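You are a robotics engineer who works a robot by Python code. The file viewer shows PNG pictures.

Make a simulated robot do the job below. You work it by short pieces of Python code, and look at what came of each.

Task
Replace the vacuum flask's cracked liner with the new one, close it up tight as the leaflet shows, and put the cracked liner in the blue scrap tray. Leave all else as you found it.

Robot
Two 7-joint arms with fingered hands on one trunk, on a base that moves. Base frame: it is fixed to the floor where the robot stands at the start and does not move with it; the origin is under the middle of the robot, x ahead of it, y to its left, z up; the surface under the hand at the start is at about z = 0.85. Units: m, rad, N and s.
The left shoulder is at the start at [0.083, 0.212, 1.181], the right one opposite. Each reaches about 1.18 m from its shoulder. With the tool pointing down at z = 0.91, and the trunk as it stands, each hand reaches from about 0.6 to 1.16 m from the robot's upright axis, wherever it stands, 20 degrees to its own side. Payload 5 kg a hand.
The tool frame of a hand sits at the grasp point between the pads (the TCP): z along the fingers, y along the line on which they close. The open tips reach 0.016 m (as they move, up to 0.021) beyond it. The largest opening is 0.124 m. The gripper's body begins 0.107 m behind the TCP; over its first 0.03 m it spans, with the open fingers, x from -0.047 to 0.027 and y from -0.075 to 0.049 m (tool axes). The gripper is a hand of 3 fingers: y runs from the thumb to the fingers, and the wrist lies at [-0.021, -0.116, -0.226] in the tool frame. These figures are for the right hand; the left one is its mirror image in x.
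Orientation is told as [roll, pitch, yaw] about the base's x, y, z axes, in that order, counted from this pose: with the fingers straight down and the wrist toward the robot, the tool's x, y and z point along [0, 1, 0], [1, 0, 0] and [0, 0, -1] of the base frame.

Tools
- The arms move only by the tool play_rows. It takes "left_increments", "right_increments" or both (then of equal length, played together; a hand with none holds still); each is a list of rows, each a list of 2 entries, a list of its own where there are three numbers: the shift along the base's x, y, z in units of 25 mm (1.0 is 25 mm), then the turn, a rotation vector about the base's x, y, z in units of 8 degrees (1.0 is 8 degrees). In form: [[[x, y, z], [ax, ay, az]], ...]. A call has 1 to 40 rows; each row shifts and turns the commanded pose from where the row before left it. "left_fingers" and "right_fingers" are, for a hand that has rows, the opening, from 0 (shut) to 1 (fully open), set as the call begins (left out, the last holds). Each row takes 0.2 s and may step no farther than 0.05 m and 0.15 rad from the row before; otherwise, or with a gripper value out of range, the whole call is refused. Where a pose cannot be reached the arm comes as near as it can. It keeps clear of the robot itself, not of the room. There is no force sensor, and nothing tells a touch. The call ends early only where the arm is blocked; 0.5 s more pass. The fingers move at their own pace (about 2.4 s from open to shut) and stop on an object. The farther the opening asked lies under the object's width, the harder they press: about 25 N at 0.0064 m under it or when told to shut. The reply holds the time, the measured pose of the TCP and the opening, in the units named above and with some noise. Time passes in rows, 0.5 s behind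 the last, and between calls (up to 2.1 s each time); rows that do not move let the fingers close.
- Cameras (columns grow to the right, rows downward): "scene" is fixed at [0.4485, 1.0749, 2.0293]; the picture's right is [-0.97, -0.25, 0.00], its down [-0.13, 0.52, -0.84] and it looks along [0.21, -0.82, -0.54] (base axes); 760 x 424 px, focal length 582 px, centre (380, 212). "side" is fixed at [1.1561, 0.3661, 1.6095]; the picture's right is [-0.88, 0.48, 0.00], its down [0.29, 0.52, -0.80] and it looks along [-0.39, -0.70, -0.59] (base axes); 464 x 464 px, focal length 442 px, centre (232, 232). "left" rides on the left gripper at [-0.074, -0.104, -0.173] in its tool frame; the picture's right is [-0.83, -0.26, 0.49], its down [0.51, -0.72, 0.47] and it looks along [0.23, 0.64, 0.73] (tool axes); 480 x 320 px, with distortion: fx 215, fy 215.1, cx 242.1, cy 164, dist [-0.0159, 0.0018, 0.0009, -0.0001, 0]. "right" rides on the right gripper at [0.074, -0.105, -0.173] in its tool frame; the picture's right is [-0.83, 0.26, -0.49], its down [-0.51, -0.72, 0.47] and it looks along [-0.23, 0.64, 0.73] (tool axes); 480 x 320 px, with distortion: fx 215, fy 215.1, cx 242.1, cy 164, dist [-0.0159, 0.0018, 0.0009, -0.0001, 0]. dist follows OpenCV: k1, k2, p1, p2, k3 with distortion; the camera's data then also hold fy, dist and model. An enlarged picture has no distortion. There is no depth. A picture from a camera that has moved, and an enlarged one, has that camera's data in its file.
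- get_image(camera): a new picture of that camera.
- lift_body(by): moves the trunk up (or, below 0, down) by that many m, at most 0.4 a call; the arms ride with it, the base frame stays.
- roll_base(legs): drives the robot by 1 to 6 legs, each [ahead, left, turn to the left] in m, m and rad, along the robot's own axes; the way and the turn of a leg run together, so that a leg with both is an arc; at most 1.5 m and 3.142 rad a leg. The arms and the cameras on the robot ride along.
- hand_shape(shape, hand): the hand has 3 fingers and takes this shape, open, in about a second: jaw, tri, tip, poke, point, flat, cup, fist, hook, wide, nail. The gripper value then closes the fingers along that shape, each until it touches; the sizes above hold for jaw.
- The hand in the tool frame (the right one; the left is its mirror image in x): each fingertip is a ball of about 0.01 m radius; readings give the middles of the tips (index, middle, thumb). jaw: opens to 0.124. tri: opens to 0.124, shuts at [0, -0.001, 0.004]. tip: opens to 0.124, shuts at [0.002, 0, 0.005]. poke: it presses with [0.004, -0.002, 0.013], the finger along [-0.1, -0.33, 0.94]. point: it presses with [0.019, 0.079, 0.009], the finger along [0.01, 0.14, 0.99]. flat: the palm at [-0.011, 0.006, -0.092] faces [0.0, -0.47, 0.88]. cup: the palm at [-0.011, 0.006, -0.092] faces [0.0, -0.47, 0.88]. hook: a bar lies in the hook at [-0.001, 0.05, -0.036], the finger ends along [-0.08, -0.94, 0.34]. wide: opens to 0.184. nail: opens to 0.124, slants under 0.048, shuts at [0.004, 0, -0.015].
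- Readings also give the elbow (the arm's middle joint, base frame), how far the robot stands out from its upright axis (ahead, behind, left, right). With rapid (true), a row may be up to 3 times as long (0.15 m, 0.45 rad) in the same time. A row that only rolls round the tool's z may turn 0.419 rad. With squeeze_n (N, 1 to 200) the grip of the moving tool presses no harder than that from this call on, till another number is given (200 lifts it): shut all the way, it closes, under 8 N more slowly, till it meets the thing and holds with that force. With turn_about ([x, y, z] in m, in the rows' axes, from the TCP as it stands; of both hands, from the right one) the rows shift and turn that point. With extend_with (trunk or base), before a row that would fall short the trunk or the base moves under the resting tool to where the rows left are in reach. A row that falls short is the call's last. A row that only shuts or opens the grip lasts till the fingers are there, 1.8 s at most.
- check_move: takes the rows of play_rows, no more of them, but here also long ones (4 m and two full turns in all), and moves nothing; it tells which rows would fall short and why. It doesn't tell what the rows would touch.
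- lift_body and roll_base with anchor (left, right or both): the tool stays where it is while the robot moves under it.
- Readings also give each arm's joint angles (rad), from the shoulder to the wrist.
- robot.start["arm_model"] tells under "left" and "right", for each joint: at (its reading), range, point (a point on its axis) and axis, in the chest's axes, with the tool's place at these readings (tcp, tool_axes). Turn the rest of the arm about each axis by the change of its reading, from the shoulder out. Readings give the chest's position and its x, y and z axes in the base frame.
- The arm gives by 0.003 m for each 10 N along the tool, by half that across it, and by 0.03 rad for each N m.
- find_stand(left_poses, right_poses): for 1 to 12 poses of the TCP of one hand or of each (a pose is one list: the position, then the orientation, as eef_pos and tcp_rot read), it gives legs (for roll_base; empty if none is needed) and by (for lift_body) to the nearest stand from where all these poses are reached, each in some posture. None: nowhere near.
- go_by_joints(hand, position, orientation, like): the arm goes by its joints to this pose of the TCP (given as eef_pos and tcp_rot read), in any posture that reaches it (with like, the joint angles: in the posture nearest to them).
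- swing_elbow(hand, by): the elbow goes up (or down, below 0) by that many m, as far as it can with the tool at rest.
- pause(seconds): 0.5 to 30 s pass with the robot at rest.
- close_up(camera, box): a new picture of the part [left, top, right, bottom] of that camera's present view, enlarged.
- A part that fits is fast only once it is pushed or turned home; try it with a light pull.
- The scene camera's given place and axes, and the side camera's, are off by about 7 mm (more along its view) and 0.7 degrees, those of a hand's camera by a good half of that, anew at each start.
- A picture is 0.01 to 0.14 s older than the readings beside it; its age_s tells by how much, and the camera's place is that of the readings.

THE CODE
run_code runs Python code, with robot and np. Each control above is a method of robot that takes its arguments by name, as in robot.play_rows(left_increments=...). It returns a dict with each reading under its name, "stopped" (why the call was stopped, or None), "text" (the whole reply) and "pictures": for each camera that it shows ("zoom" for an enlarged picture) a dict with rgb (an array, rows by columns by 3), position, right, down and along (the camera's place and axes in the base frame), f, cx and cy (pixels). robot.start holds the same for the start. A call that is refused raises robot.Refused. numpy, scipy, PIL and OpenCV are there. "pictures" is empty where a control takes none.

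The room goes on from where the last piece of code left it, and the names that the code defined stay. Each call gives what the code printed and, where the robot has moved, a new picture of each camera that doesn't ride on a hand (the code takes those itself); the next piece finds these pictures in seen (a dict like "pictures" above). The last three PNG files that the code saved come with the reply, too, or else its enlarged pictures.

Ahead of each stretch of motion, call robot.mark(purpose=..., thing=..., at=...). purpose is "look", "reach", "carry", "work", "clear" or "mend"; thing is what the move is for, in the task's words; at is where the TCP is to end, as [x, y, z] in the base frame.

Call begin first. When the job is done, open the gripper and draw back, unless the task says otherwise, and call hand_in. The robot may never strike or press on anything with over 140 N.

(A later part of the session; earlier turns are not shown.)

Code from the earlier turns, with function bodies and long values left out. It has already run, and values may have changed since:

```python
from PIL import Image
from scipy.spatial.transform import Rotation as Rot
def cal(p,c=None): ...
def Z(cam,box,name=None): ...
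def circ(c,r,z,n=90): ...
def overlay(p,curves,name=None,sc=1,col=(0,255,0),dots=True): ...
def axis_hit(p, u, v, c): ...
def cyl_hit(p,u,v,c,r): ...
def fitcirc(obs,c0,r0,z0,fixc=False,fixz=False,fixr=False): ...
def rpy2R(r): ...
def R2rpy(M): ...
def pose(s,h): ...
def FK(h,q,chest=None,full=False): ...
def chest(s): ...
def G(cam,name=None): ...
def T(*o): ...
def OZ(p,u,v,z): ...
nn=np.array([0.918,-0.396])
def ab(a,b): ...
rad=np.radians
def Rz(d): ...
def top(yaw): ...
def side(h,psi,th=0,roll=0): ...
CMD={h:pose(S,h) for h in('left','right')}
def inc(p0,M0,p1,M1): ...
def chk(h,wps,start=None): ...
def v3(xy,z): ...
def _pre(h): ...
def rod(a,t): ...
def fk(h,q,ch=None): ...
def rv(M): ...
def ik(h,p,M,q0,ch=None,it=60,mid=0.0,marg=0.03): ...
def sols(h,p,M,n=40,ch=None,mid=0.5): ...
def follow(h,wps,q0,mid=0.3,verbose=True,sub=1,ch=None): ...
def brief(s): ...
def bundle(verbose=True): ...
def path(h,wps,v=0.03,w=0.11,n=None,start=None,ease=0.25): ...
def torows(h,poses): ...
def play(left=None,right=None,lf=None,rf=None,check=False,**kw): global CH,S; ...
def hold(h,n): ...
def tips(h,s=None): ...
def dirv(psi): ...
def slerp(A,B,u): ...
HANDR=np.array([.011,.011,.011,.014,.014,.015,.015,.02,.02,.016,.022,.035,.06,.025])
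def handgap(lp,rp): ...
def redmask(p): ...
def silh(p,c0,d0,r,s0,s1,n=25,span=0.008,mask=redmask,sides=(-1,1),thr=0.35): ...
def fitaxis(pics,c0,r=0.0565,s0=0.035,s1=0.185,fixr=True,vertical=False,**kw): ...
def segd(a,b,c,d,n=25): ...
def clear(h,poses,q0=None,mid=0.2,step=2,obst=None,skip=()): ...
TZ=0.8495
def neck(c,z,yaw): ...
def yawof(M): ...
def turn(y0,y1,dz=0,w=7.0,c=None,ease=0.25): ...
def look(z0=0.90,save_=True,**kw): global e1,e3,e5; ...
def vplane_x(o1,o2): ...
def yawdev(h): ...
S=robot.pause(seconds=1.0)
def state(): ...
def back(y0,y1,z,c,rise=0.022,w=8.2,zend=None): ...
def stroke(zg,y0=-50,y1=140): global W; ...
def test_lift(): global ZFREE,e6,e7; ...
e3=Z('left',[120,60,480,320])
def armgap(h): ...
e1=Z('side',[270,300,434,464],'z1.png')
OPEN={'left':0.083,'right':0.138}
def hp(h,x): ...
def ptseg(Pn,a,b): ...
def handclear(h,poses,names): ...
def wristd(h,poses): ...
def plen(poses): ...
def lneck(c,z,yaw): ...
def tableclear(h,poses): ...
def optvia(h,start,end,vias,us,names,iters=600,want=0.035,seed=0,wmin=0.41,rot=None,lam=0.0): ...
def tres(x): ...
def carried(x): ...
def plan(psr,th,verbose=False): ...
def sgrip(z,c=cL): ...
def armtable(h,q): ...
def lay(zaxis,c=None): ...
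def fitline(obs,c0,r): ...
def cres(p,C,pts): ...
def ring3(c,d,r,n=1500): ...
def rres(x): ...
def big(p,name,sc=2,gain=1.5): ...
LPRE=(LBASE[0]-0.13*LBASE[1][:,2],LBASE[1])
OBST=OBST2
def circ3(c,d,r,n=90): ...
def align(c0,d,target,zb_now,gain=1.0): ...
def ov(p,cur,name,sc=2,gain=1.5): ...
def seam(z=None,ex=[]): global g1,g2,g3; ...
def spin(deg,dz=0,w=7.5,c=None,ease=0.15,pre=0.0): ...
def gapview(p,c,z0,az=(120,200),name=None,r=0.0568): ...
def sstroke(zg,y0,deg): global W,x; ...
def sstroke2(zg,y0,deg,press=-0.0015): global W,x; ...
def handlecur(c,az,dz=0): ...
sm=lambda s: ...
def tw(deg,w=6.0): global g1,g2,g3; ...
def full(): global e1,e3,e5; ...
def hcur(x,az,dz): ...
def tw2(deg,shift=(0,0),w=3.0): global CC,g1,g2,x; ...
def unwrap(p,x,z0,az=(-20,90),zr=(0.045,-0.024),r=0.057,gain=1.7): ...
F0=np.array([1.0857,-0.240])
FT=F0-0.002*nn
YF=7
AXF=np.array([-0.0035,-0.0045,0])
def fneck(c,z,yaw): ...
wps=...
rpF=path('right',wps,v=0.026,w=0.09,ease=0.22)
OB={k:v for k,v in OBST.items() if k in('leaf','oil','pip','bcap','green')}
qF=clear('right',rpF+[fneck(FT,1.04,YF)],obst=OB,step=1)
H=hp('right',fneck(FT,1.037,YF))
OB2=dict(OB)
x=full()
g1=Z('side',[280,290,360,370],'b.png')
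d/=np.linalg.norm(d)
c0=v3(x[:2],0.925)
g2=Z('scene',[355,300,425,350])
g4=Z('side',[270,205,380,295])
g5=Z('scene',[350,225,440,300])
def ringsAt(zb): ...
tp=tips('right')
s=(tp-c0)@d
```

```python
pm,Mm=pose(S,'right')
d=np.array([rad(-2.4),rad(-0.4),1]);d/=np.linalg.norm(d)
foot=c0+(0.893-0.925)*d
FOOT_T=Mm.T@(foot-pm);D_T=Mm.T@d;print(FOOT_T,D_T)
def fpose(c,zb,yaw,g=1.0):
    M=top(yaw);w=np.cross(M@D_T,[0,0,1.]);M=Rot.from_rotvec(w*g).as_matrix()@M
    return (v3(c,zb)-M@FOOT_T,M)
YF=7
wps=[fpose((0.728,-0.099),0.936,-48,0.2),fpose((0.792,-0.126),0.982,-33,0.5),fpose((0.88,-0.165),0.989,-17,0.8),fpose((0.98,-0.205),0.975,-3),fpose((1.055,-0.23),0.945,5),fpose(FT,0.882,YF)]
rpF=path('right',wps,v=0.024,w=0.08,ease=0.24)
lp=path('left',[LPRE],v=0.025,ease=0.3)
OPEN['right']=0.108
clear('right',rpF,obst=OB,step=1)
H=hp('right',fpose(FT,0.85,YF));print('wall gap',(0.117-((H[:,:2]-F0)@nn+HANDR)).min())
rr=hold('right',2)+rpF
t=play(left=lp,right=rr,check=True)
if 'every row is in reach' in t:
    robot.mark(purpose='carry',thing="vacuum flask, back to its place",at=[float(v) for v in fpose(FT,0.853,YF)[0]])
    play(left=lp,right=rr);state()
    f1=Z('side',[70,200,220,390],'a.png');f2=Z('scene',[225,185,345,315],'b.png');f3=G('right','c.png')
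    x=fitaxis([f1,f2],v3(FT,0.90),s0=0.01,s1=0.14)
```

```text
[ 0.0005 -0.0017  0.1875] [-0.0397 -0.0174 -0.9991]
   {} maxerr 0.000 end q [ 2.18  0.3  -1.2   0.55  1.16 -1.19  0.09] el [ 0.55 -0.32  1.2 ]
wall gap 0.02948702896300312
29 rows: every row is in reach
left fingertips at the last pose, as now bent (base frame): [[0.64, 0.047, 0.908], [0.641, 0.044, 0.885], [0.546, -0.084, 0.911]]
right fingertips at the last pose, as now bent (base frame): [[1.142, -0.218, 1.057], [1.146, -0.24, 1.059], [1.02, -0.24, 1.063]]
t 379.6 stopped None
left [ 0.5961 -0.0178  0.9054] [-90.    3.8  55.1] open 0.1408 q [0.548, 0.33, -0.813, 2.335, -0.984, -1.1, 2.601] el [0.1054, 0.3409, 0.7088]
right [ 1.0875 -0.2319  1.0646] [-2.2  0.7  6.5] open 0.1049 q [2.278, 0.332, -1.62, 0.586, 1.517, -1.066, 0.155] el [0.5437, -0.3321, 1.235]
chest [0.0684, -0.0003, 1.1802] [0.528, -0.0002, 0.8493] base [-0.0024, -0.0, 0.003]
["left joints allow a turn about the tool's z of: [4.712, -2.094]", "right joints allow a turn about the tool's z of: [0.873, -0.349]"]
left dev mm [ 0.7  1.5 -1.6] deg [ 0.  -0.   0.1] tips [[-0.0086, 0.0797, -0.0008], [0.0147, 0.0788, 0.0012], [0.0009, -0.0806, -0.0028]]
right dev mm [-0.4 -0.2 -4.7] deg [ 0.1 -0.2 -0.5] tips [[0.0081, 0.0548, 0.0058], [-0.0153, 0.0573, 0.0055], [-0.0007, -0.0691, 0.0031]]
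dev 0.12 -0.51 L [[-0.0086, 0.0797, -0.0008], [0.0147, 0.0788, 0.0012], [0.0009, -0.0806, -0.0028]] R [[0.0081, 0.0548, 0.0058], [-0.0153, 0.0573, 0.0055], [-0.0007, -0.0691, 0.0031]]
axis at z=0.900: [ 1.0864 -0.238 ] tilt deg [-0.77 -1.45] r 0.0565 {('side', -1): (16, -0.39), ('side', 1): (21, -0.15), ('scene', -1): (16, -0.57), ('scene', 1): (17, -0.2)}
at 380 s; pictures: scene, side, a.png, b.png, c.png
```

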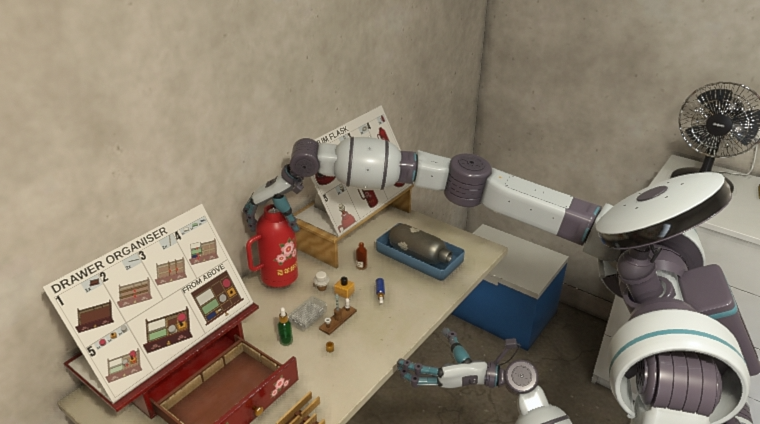

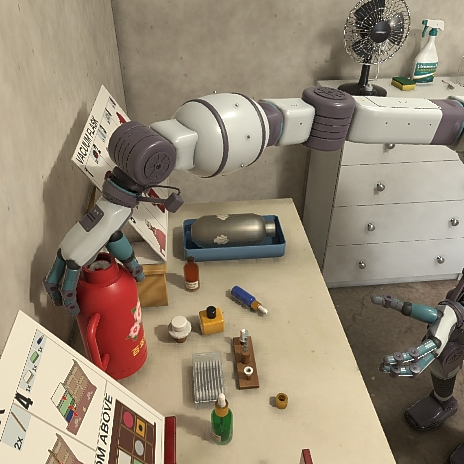

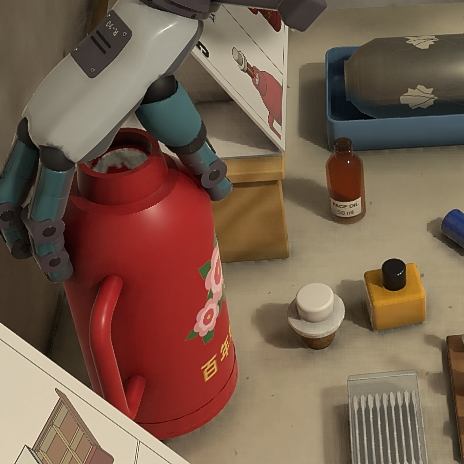

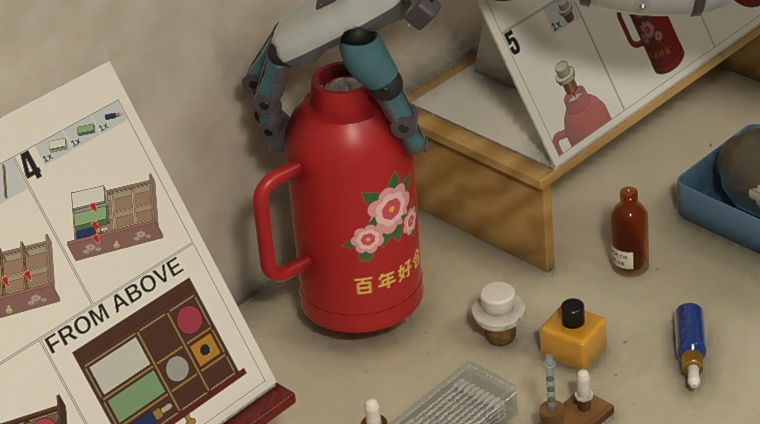

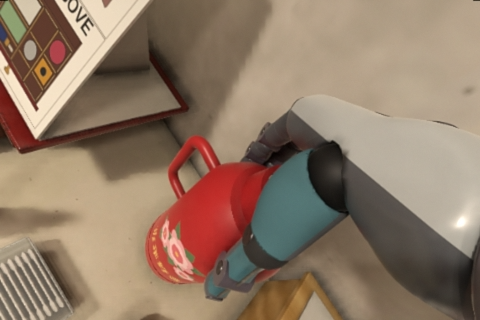

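```python
f3=Z('right',[130,130,310,310]);f2=Z('scene',[245,200,325,295])
x=fitaxis([f1,f2,f3],v3(FT,0.90),s0=0.005,s1=0.15)
d=np.array([x[2],x[3],1]);d/=np.linalg.norm(d);c0=v3(x[:2],0.90)
def ringsAt(zb): return [circ3(c0+(zb-0.90)*d,d,0.0575),circ3(c0+(zb+0.021-0.90)*d,d,0.0575),circ3(c0+(zb+0.2435-0.90)*d,d,0.028),handlecur(x[:2],60,zb-TZ)]
ov(f1,ringsAt(0.877),'a.png');ov(f2,ringsAt(0.877),'b.png');ov(f3,ringsAt(0.877),'c.png')
```

```text
axis at z=0.900: [ 1.0864 -0.2366] tilt deg [-0.92 -1.12] r 0.0565 {('side', -1): (17, -0.32), ('side', 1): (20, 0.04), ('scene', -1): (14, -0.02), ('scene', 1): (18, -0.56), ('right', -1): (6, 0.59), ('right', 1): (22, 0.12)}
at 380 s; pictures: a.png, b.png, c.png
```

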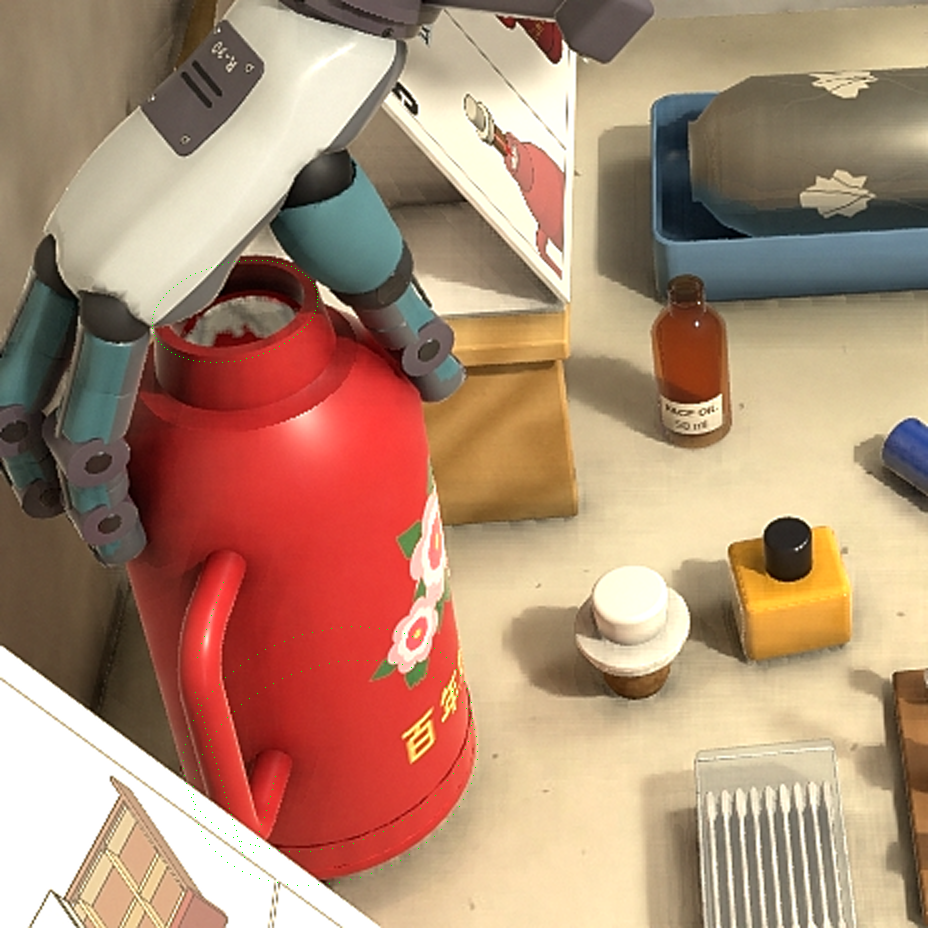

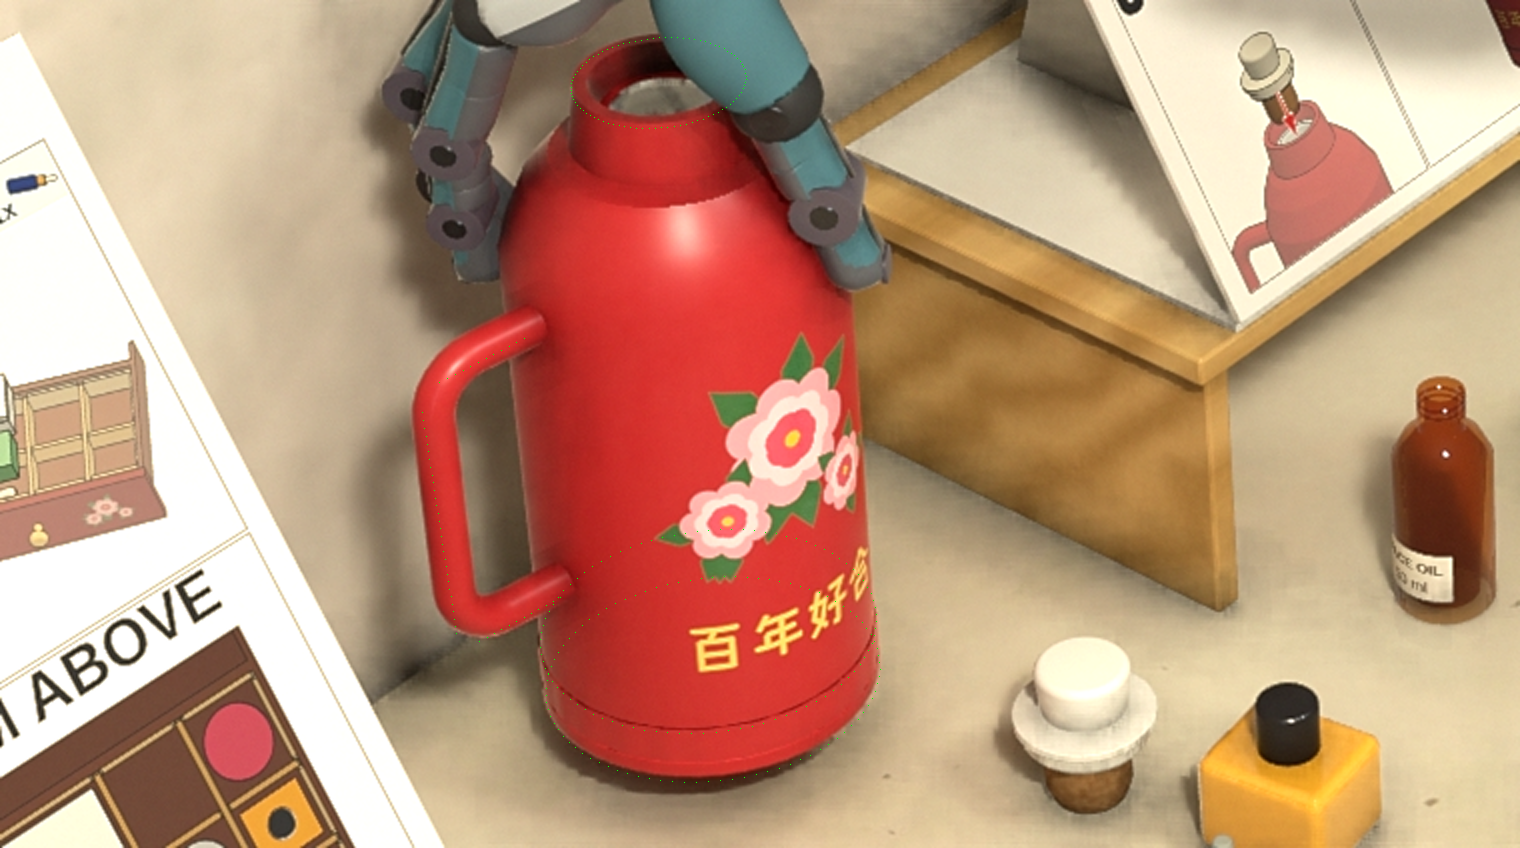

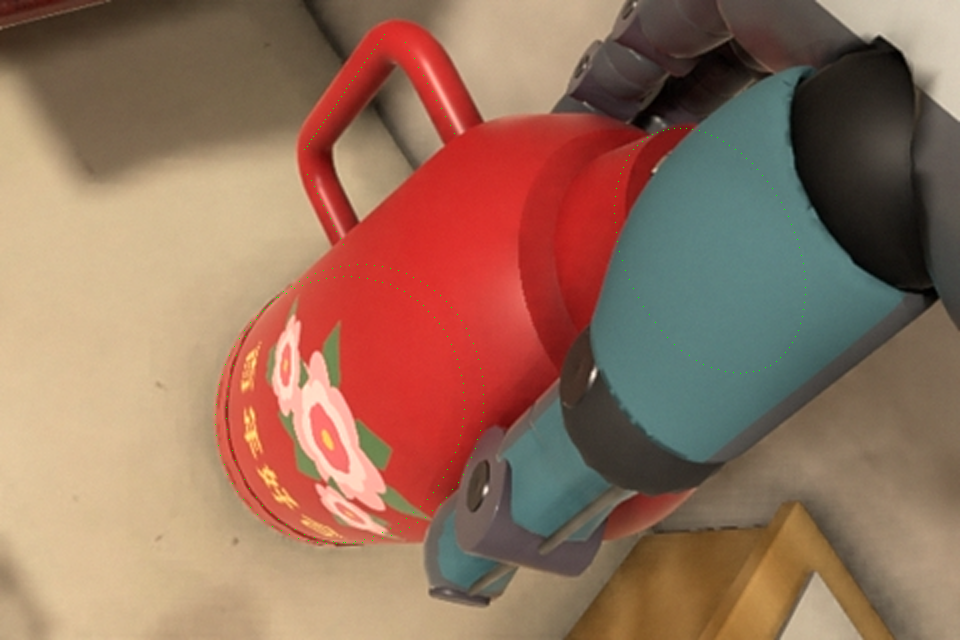

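```python
w1=align(c0,d,v3(FT+[0.0005,0.001],0.860),0.8775,0.7);w2=align(c0,d,v3(FT,0.8472),0.8775,0.7)
rp=path('right',[w1,w2],n=9,ease=0.4)
t=play(right=rp,check=True)
if 'every row is in reach' in t:
    play(right=rp);state()
    f1=Z('side',[70,200,220,390]);f2=Z('scene',[245,205,325,300]);f3=Z('right',[130,130,310,310])
    x=fitaxis([f1,f2,f3],v3(FT,0.90),s0=-0.02,s1=0.12)
    d=np.array([x[2],x[3],1]);d/=np.linalg.norm(d);c0=v3(x[:2],0.90)
    ov(f1,ringsAt(TZ),'a.png');ov(f2,ringsAt(TZ),'b.png');ov(f3,ringsAt(TZ),'c.png')
```

```text
9 rows: every row is in reach
right fingertips at the last pose, as now bent (base frame): [[1.141, -0.218, 1.026], [1.146, -0.242, 1.028], [1.019, -0.24, 1.033]]
t 381.9 stopped None
left [ 0.5949 -0.0177  0.905 ] [-90.1   3.8  55.1] open 0.1408 q [0.548, 0.328, -0.813, 2.334, -0.986, -1.1, 2.601] el [0.1062, 0.3424, 0.7082]
right [ 1.0877 -0.2313  1.0365] [-2.9  1.7  6.5] open 0.1049 q [2.246, 0.328, -1.616, 0.585, 1.497, -1.059, 0.157] el [0.5463, -0.3304, 1.2225]
chest [0.0667, 0.0008, 1.1803] [0.5274, 0.0001, 0.8496] base [-0.0024, -0.0, 0.003]
["right joints allow a turn about the tool's z of: [0.873, -0.349]"]
right dev mm [ 0.5  0.8 -2.4] deg [ 0.1 -0.1 -0.5] tips [[0.0081, 0.0548, 0.0058], [-0.0153, 0.0573, 0.0055], [-0.0007, -0.0691, 0.0031]]
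dev 0.12 -0.49 L [[-0.0086, 0.0797, -0.0008], [0.0147, 0.0788, 0.0012], [0.0009, -0.0806, -0.0028]] R [[0.0081, 0.0548, 0.0058], [-0.0153, 0.0573, 0.0055], [-0.0007, -0.0691, 0.0031]]
axis at z=0.900: [ 1.0825 -0.24  ] tilt deg [ 0.08 -0.11] r 0.0565 {('side', -1): (18, -0.79), ('side', 1): (18, 0.0), ('scene', -1): (16, -0.02), ('scene', 1): (19, -0.52), ('right', -1): (8, 0.17), ('right', 1): (22, 0.17)}
at 382 s; pictures: scene, side, a.png, b.png, c.png
```

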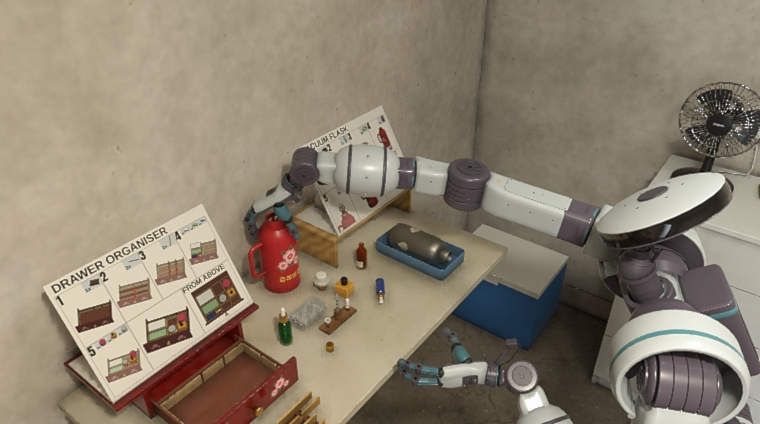

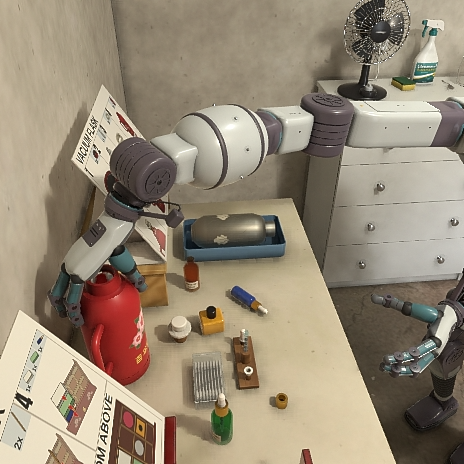

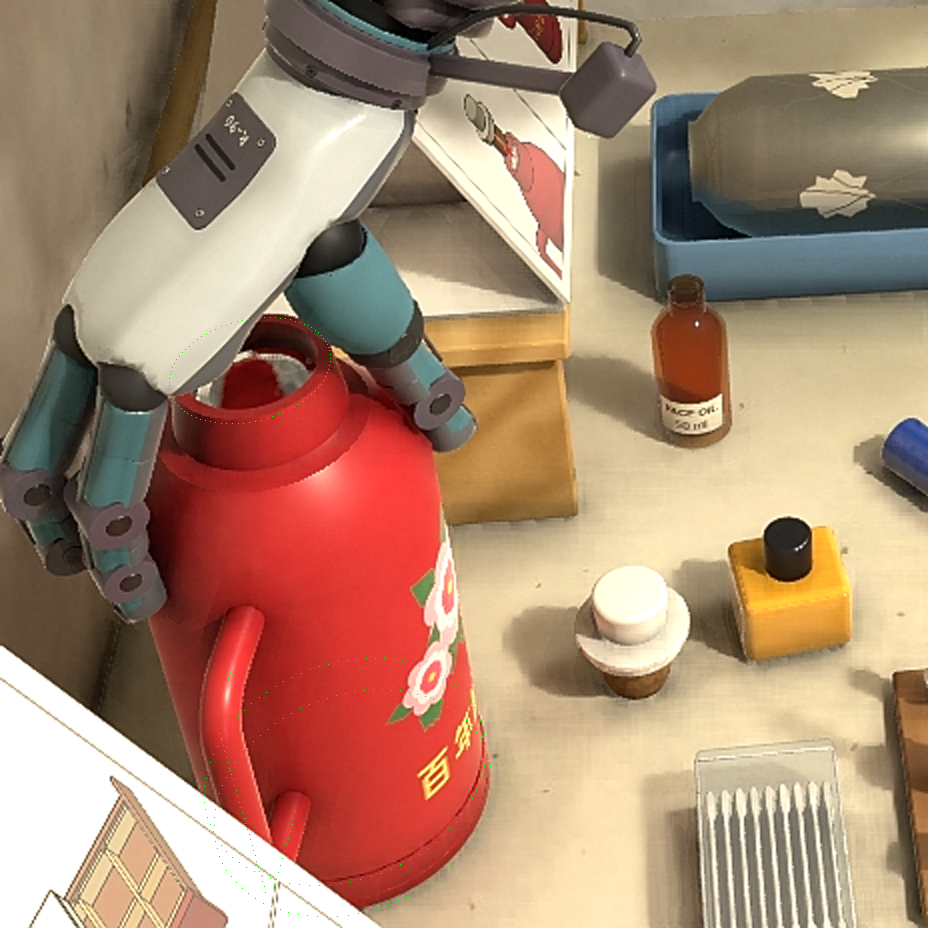

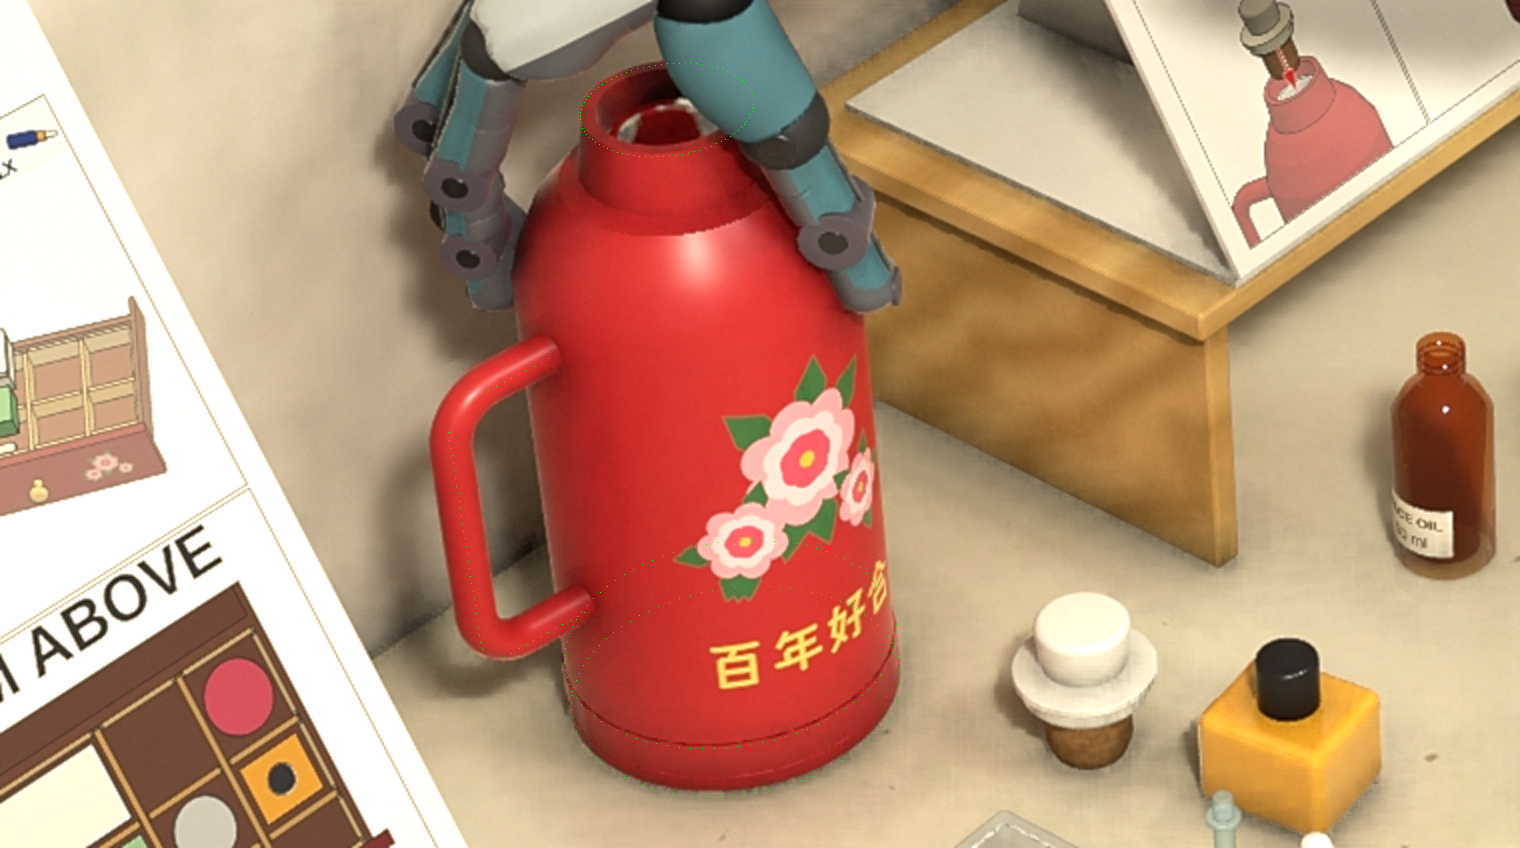

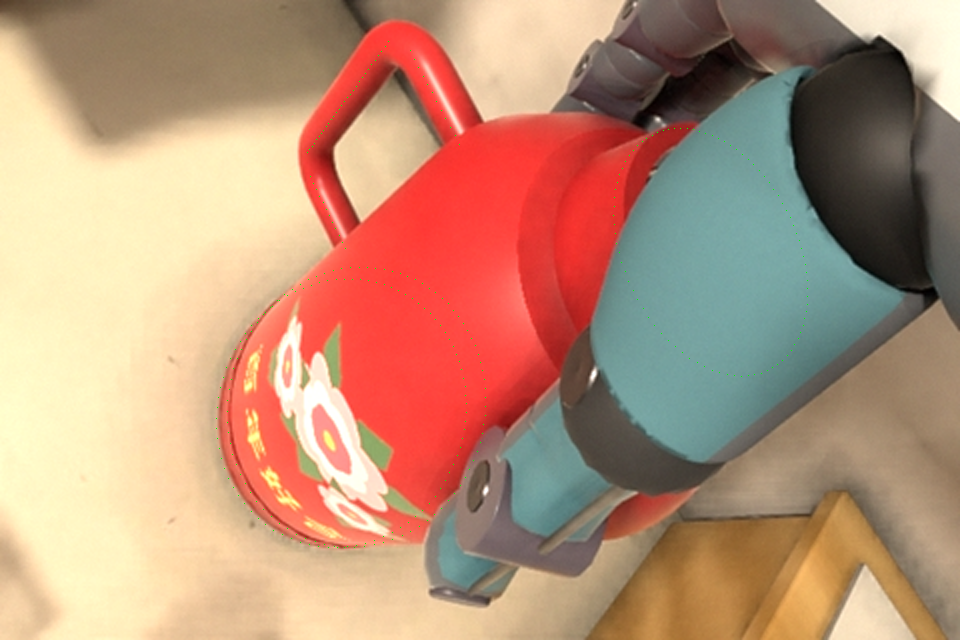

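```python
FN=x[:2].copy()
robot.mark(purpose='clear',thing="vacuum flask",at=[1.065,-0.238,1.14])
play(right=hold('right',1),rf=0.74);state()
print(np.round(np.linalg.norm(tips('right')[:,:2]-FN,axis=1),4))
assert S['right_opening']>0.128
p,M=CMD['right']
wps=[(p+[-0.004,-0.002,0.03],slerp(M,top(7),0.4)),(p+[-0.007,-0.003,0.078],top(7)),((1.058,-0.237,1.142),top(10))]
rp=path('right',wps,v=0.025,ease=0.3)
t=play(right=rp,check=True)
if 'every row is in reach' in t:
    play(right=rp)
    s1=Z('side',[160,305,200,350],'a.png');s2=Z('scene',[305,265,337,295],'b.png');s3=G('right','c.png')
```

```text
t 384.4 stopped None
left [ 0.595  -0.0177  0.9051] [-90.1   3.8  55.1] open 0.1408 q [0.548, 0.328, -0.813, 2.335, -0.986, -1.1, 2.599] el [0.1062, 0.3424, 0.7082]
right [ 1.0874 -0.2322  1.0335] [-2.9  1.6  6.5] open 0.1333 q [2.243, 0.325, -1.613, 0.579, 1.496, -1.056, 0.155] el [0.548, -0.3296, 1.2247]
chest [0.0668, 0.0008, 1.1803] [0.5276, 0.0001, 0.8495] base [-0.0024, -0.0, 0.003]
["right joints allow a turn about the tool's z of: [0.873, -0.349]"]
right dev mm [ 0.2 -0.1 -5.4] deg [ 0.1 -0.1 -0.5] tips [[0.0082, 0.0721, 0.0025], [-0.016, 0.078, 0.0021], [0.0001, -0.0783, -0.0009]]
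dev 0.12 -0.49 L [[-0.0086, 0.0797, -0.0008], [0.0147, 0.0788, 0.0012], [0.0009, -0.0806, -0.0028]] R [[0.0082, 0.0721, 0.0025], [-0.016, 0.078, 0.0021], [0.0001, -0.0783, -0.0009]]
[0.0792 0.0842 0.0729]
7 rows: every row is in reach
right fingertips at the last pose, as now bent (base frame): [[1.128, -0.217, 1.134], [1.138, -0.24, 1.135], [0.981, -0.25, 1.138]]
t 386.3 stopped None
left [ 0.595  -0.0177  0.9054] [-90.1   3.8  55.1] open 0.1408 q [0.538, 0.333, -0.815, 2.32, -0.997, -1.091, 2.621] el [0.1017, 0.3457, 0.7186]
right [ 1.0577 -0.2371  1.1376] [-0.1  0.1  9.5] open 0.1334 q [2.32, 0.417, -1.541, 0.714, 1.517, -1.145, 0.148] el [0.5243, -0.3706, 1.2691]
chest [0.0667, 0.0005, 1.1874] [0.5207, 0.0, 0.8537] base [-0.0024, -0.0, 0.003]
["right joints allow a turn about the tool's z of: [1.222, -0.349]"]
right dev mm [-0.3 -0.1 -4.4] deg [-0.1  0.1 -0.5] tips [[0.0082, 0.0721, 0.0025], [-0.016, 0.078, 0.0021], [0.0001, -0.0783, -0.0009]]
at 386 s; pictures: scene, side, a.png, b.png, c.png
```

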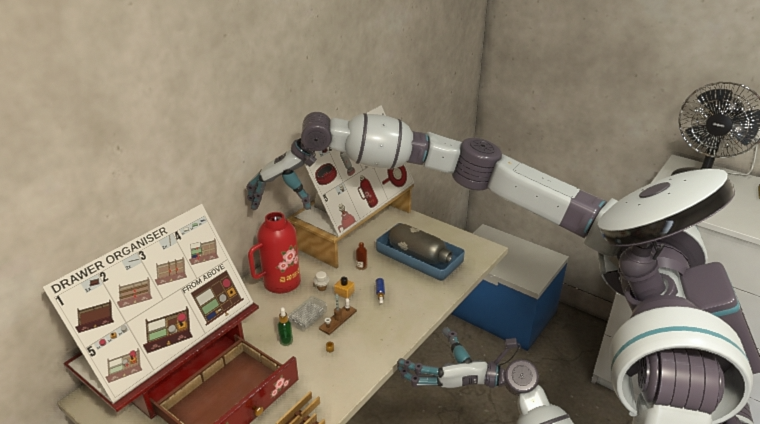

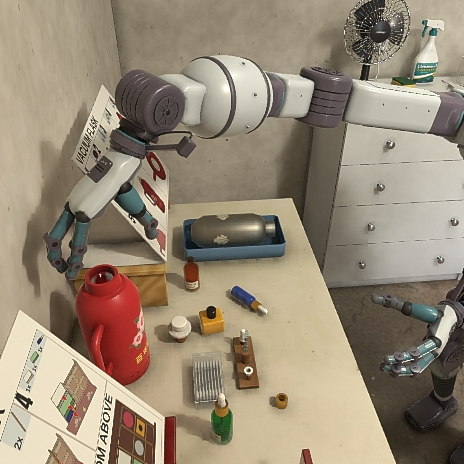

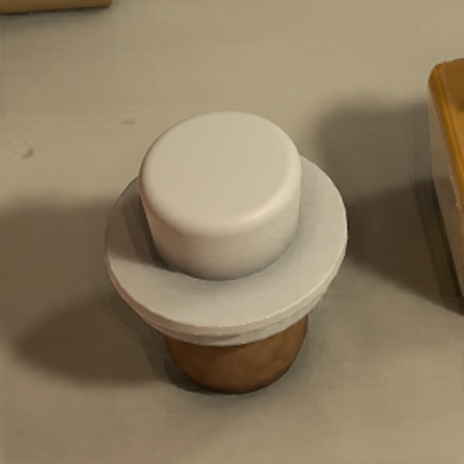

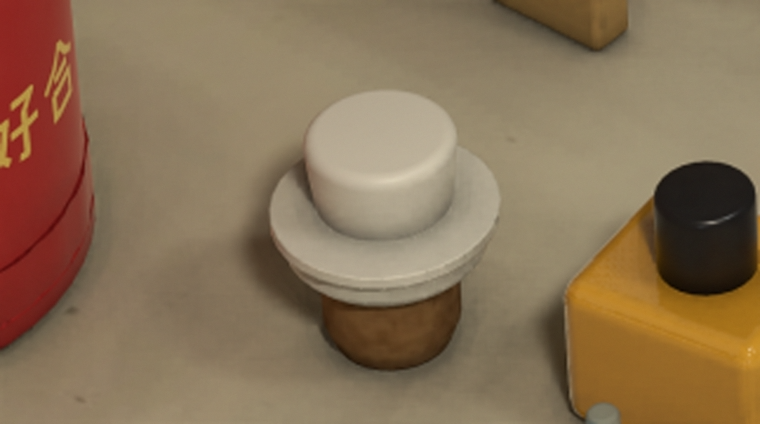

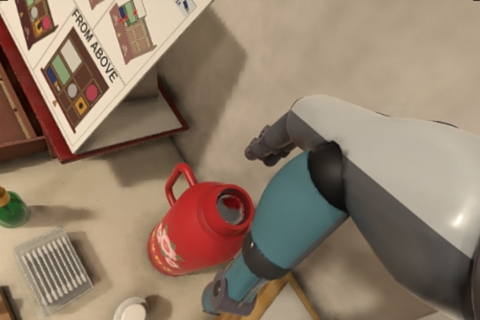

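```python
s3=Z('right',[100,280,160,320])
print(fitcirc([(s1,[(106,245),(348,225),(215,329),(150,313),(300,302),(335,268),(120,203),(325,174),(116,280)]),(s2,[(270,215),(500,203),(380,281),(310,267),(455,262),(490,235),(285,177),(480,160),(280,243)])],np.array([0.952,-0.2395]),0.026,0.884))
m1=Z('side',[75,250,130,305]);m2=Z('scene',[257,203,295,233]);m3=Z('right',[195,175,265,245])
cur=[circ(FN,0.028,1.093),circ(FN,0.023,1.093),circ(FN,0.0175,1.0834)]
ov(m1,cur,'a.png');ov(m2,cur,'b.png',sc=1);ov(m3,cur,'c.png')
```

```text
(array([ 0.9511, -0.2397]), np.float64(0.0249), np.float64(0.8848), np.float64(0.48))
at 386 s; pictures: a.png, b.png, c.png
```

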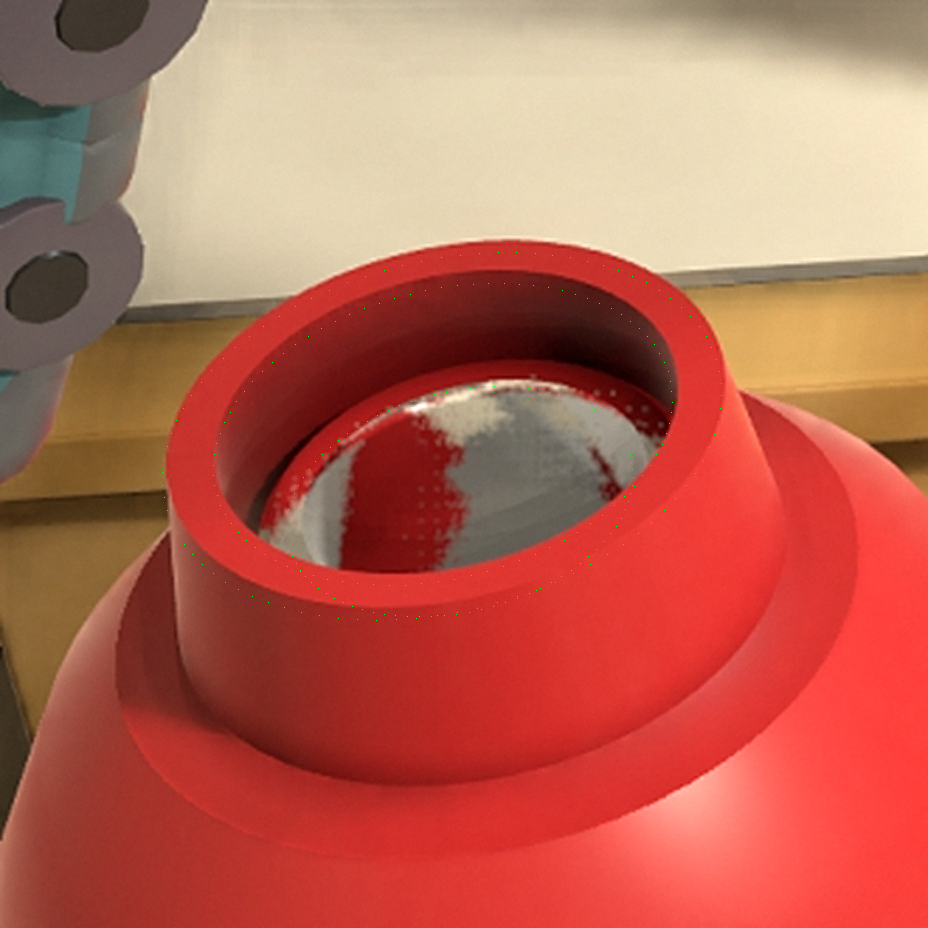

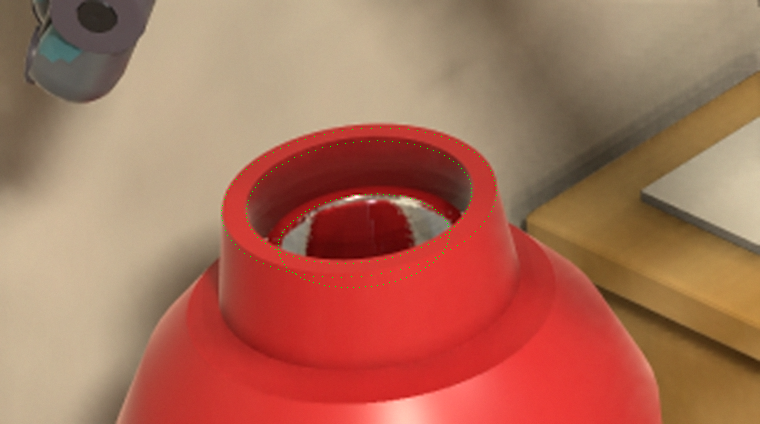

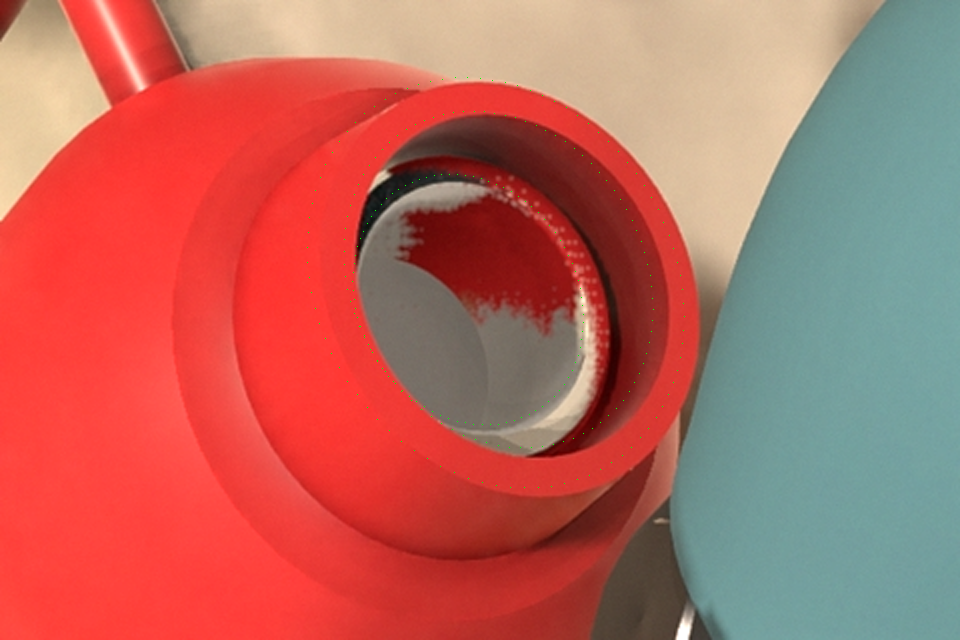

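```python
h2=lambda P:[((a+0.5)/2-0.5,(b+0.5)/2-0.5) for a,b in P]
o1=(m1,h2([(167,465),(510,240),(725,375),(390,606),(250,578),(600,545),(690,470),(300,293),(660,280),(205,370)]))
o2=(m2,[(222,220),(497,185),(375,123),(345,278),(440,253),(270,268),(280,148),(460,140)])
o3=(m3,h2([(485,82),(700,320),(550,496),(322,250),(640,170),(660,440),(390,420)]))
print(fitcirc([o1,o2],FN,0.0275,1.093));print(fitcirc([o1,o2,o3],FN,0.0275,1.093))
SP=np.array([0.9511,-0.2397]);AXS=np.array([-0.004,-0.002,0])
def spose(c,z,yaw): return (v3(c,z)-top(yaw)@AXS,top(yaw))
YS=55
OB2['flask']=(v3(FN,0.86),v3(FN,1.04),0.0575)
wps=[((1.005,-0.240,1.142),top(25)),((0.955,-0.240,1.10),top(44)),spose(SP+[-0.003,0],1.02,YS),spose(SP,0.945,YS)]
rp=path('right',wps,v=0.028,w=0.10,ease=0.25)
OPEN['right']=0.09;clear('right',rp[:6],obst=OB2,step=1)
OPEN['right']=0.056;clear('right',rp+[spose(SP,0.902,YS)],obst=OB2,step=1)
for q,Mq in rp:
    H=hp('right',(q,Mq));print(np.round(q,3),round(yawof(Mq)),round(min(segd(h,h,*OB2['flask'][:2],n=15)-r for h,r in zip(H,HANDR))-0.0575,3))
play(right=rp,check=True)
```

```text
(array([ 1.082, -0.24 ]), np.float64(0.028), np.float64(1.0939), np.float64(1.22))
(array([ 1.0824, -0.2415]), np.float64(0.0281), np.float64(1.093), np.float64(1.39))
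   {'flask': (np.float64(0.029), 'hand', 3)} maxerr 0.000 end q [ 2.19  0.59 -1.25  1.01  1.52 -1.27 -0.15] el [ 0.5  -0.45  1.22]
   {'leaf': (np.float64(0.039), 'arm', 16), 'bcap': (np.float64(0.023), 'hand', 16), 'flask': (np.float64(0.024), 'hand', 16)} maxerr 0.000 end q [ 1.82  0.63 -1.08  1.07  1.59 -1.19 -0.65] el [ 0.48 -0.47  1.08]
[ 1.055 -0.237  1.142] 11 0.03
[ 1.047 -0.238  1.142] 13 0.029
[ 1.035 -0.239  1.142] 16 0.029
[ 1.018 -0.24   1.142] 21 0.031
[ 1.    -0.24   1.142] 26 0.036
[ 0.983 -0.24   1.134] 32 0.039
[ 0.967 -0.24   1.12 ] 37 0.039
[ 0.956 -0.24   1.103] 43 0.038
[ 0.951 -0.239  1.083] 47 0.034
[ 0.948 -0.237  1.055] 51 0.033
[ 0.946 -0.236  1.025] 54 0.032
[ 0.946 -0.236  0.999] 55 0.027
[ 0.947 -0.236  0.975] 55 0.026
[ 0.948 -0.236  0.958] 55 0.025
[ 0.949 -0.236  0.948] 55 0.024
[ 0.949 -0.236  0.945] 55 0.024
16 rows: every row is in reach
right fingertips at the last pose, as now bent (base frame): [[0.984, -0.173, 0.937], [1.007, -0.182, 0.938], [0.904, -0.3, 0.941]]
at 386 s; pictures: scene, side
```

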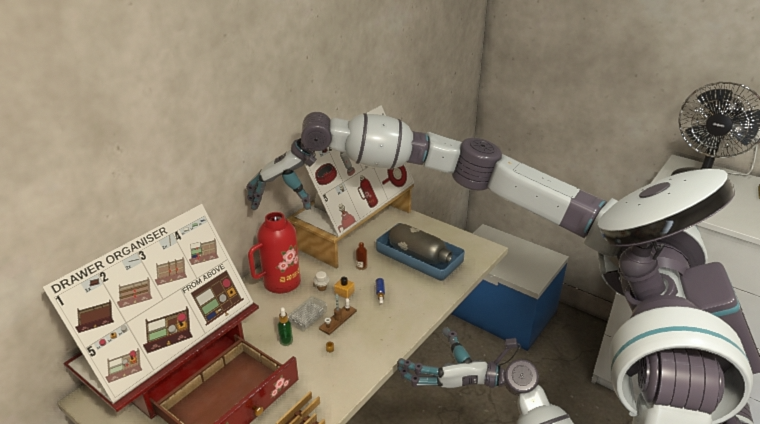

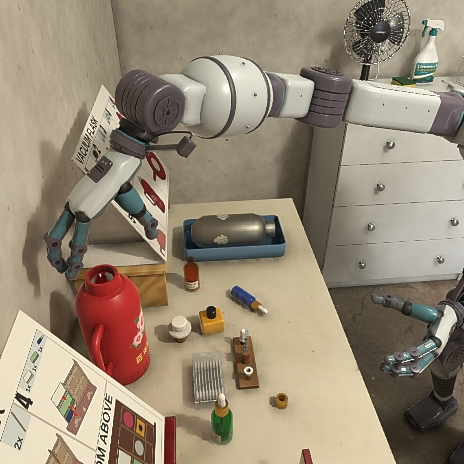

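```python
robot.mark(purpose='reach',thing="stopper",at=[float(v) for v in spose(SP,0.905,YS)[0]])
play(right=rp,rf=0.056/0.184)
s1=Z('side',[140,270,220,350]);s2=Z('scene',[295,245,355,300]);s3=Z('right',[170,150,290,270])
tp=tips('right')
cur=[circ(SP,0.025,0.8848),circ(SP,0.0165,0.905),tp]
ov(s1,cur,'a.png');ov(s2,cur,'b.png',sc=1);ov(s3,cur,'c.png')
pm,Mm=pose(S,'right');print('stopper in tool',Mm.T@(v3(SP,pm[2])-pm))
```

```text
t 390.0 stopped None
left [ 0.5948 -0.0178  0.9053] [-90.1   3.8  55.1] open 0.1408 q [0.536, 0.335, -0.817, 2.318, -0.998, -1.089, 2.625] el [0.1014, 0.3429, 0.7171]
right [ 0.9482 -0.2371  0.941 ] [-0.1  0.1 54.4] open 0.0556 q [2.018, 0.672, -1.405, 1.082, 1.817, -1.084, -0.632] el [0.4789, -0.4802, 1.1432]
chest [0.0648, -0.0002, 1.1903] [0.5196, 0.0, 0.8544] base [-0.0024, -0.0, 0.003]
["right joints allow a turn about the tool's z of: [3.142, -0.873]"]
right dev mm [-0.8 -1.3 -4. ] deg [-0.1  0.  -0.6] tips [[0.0084, 0.0385, 0.0048], [-0.0155, 0.0379, 0.0041], [-0.0001, -0.0384, 0.004]]
stopper in tool [-0.0039 -0.0004  0.    ]
at 390 s; pictures: scene, side, a.png, b.png, c.png
```

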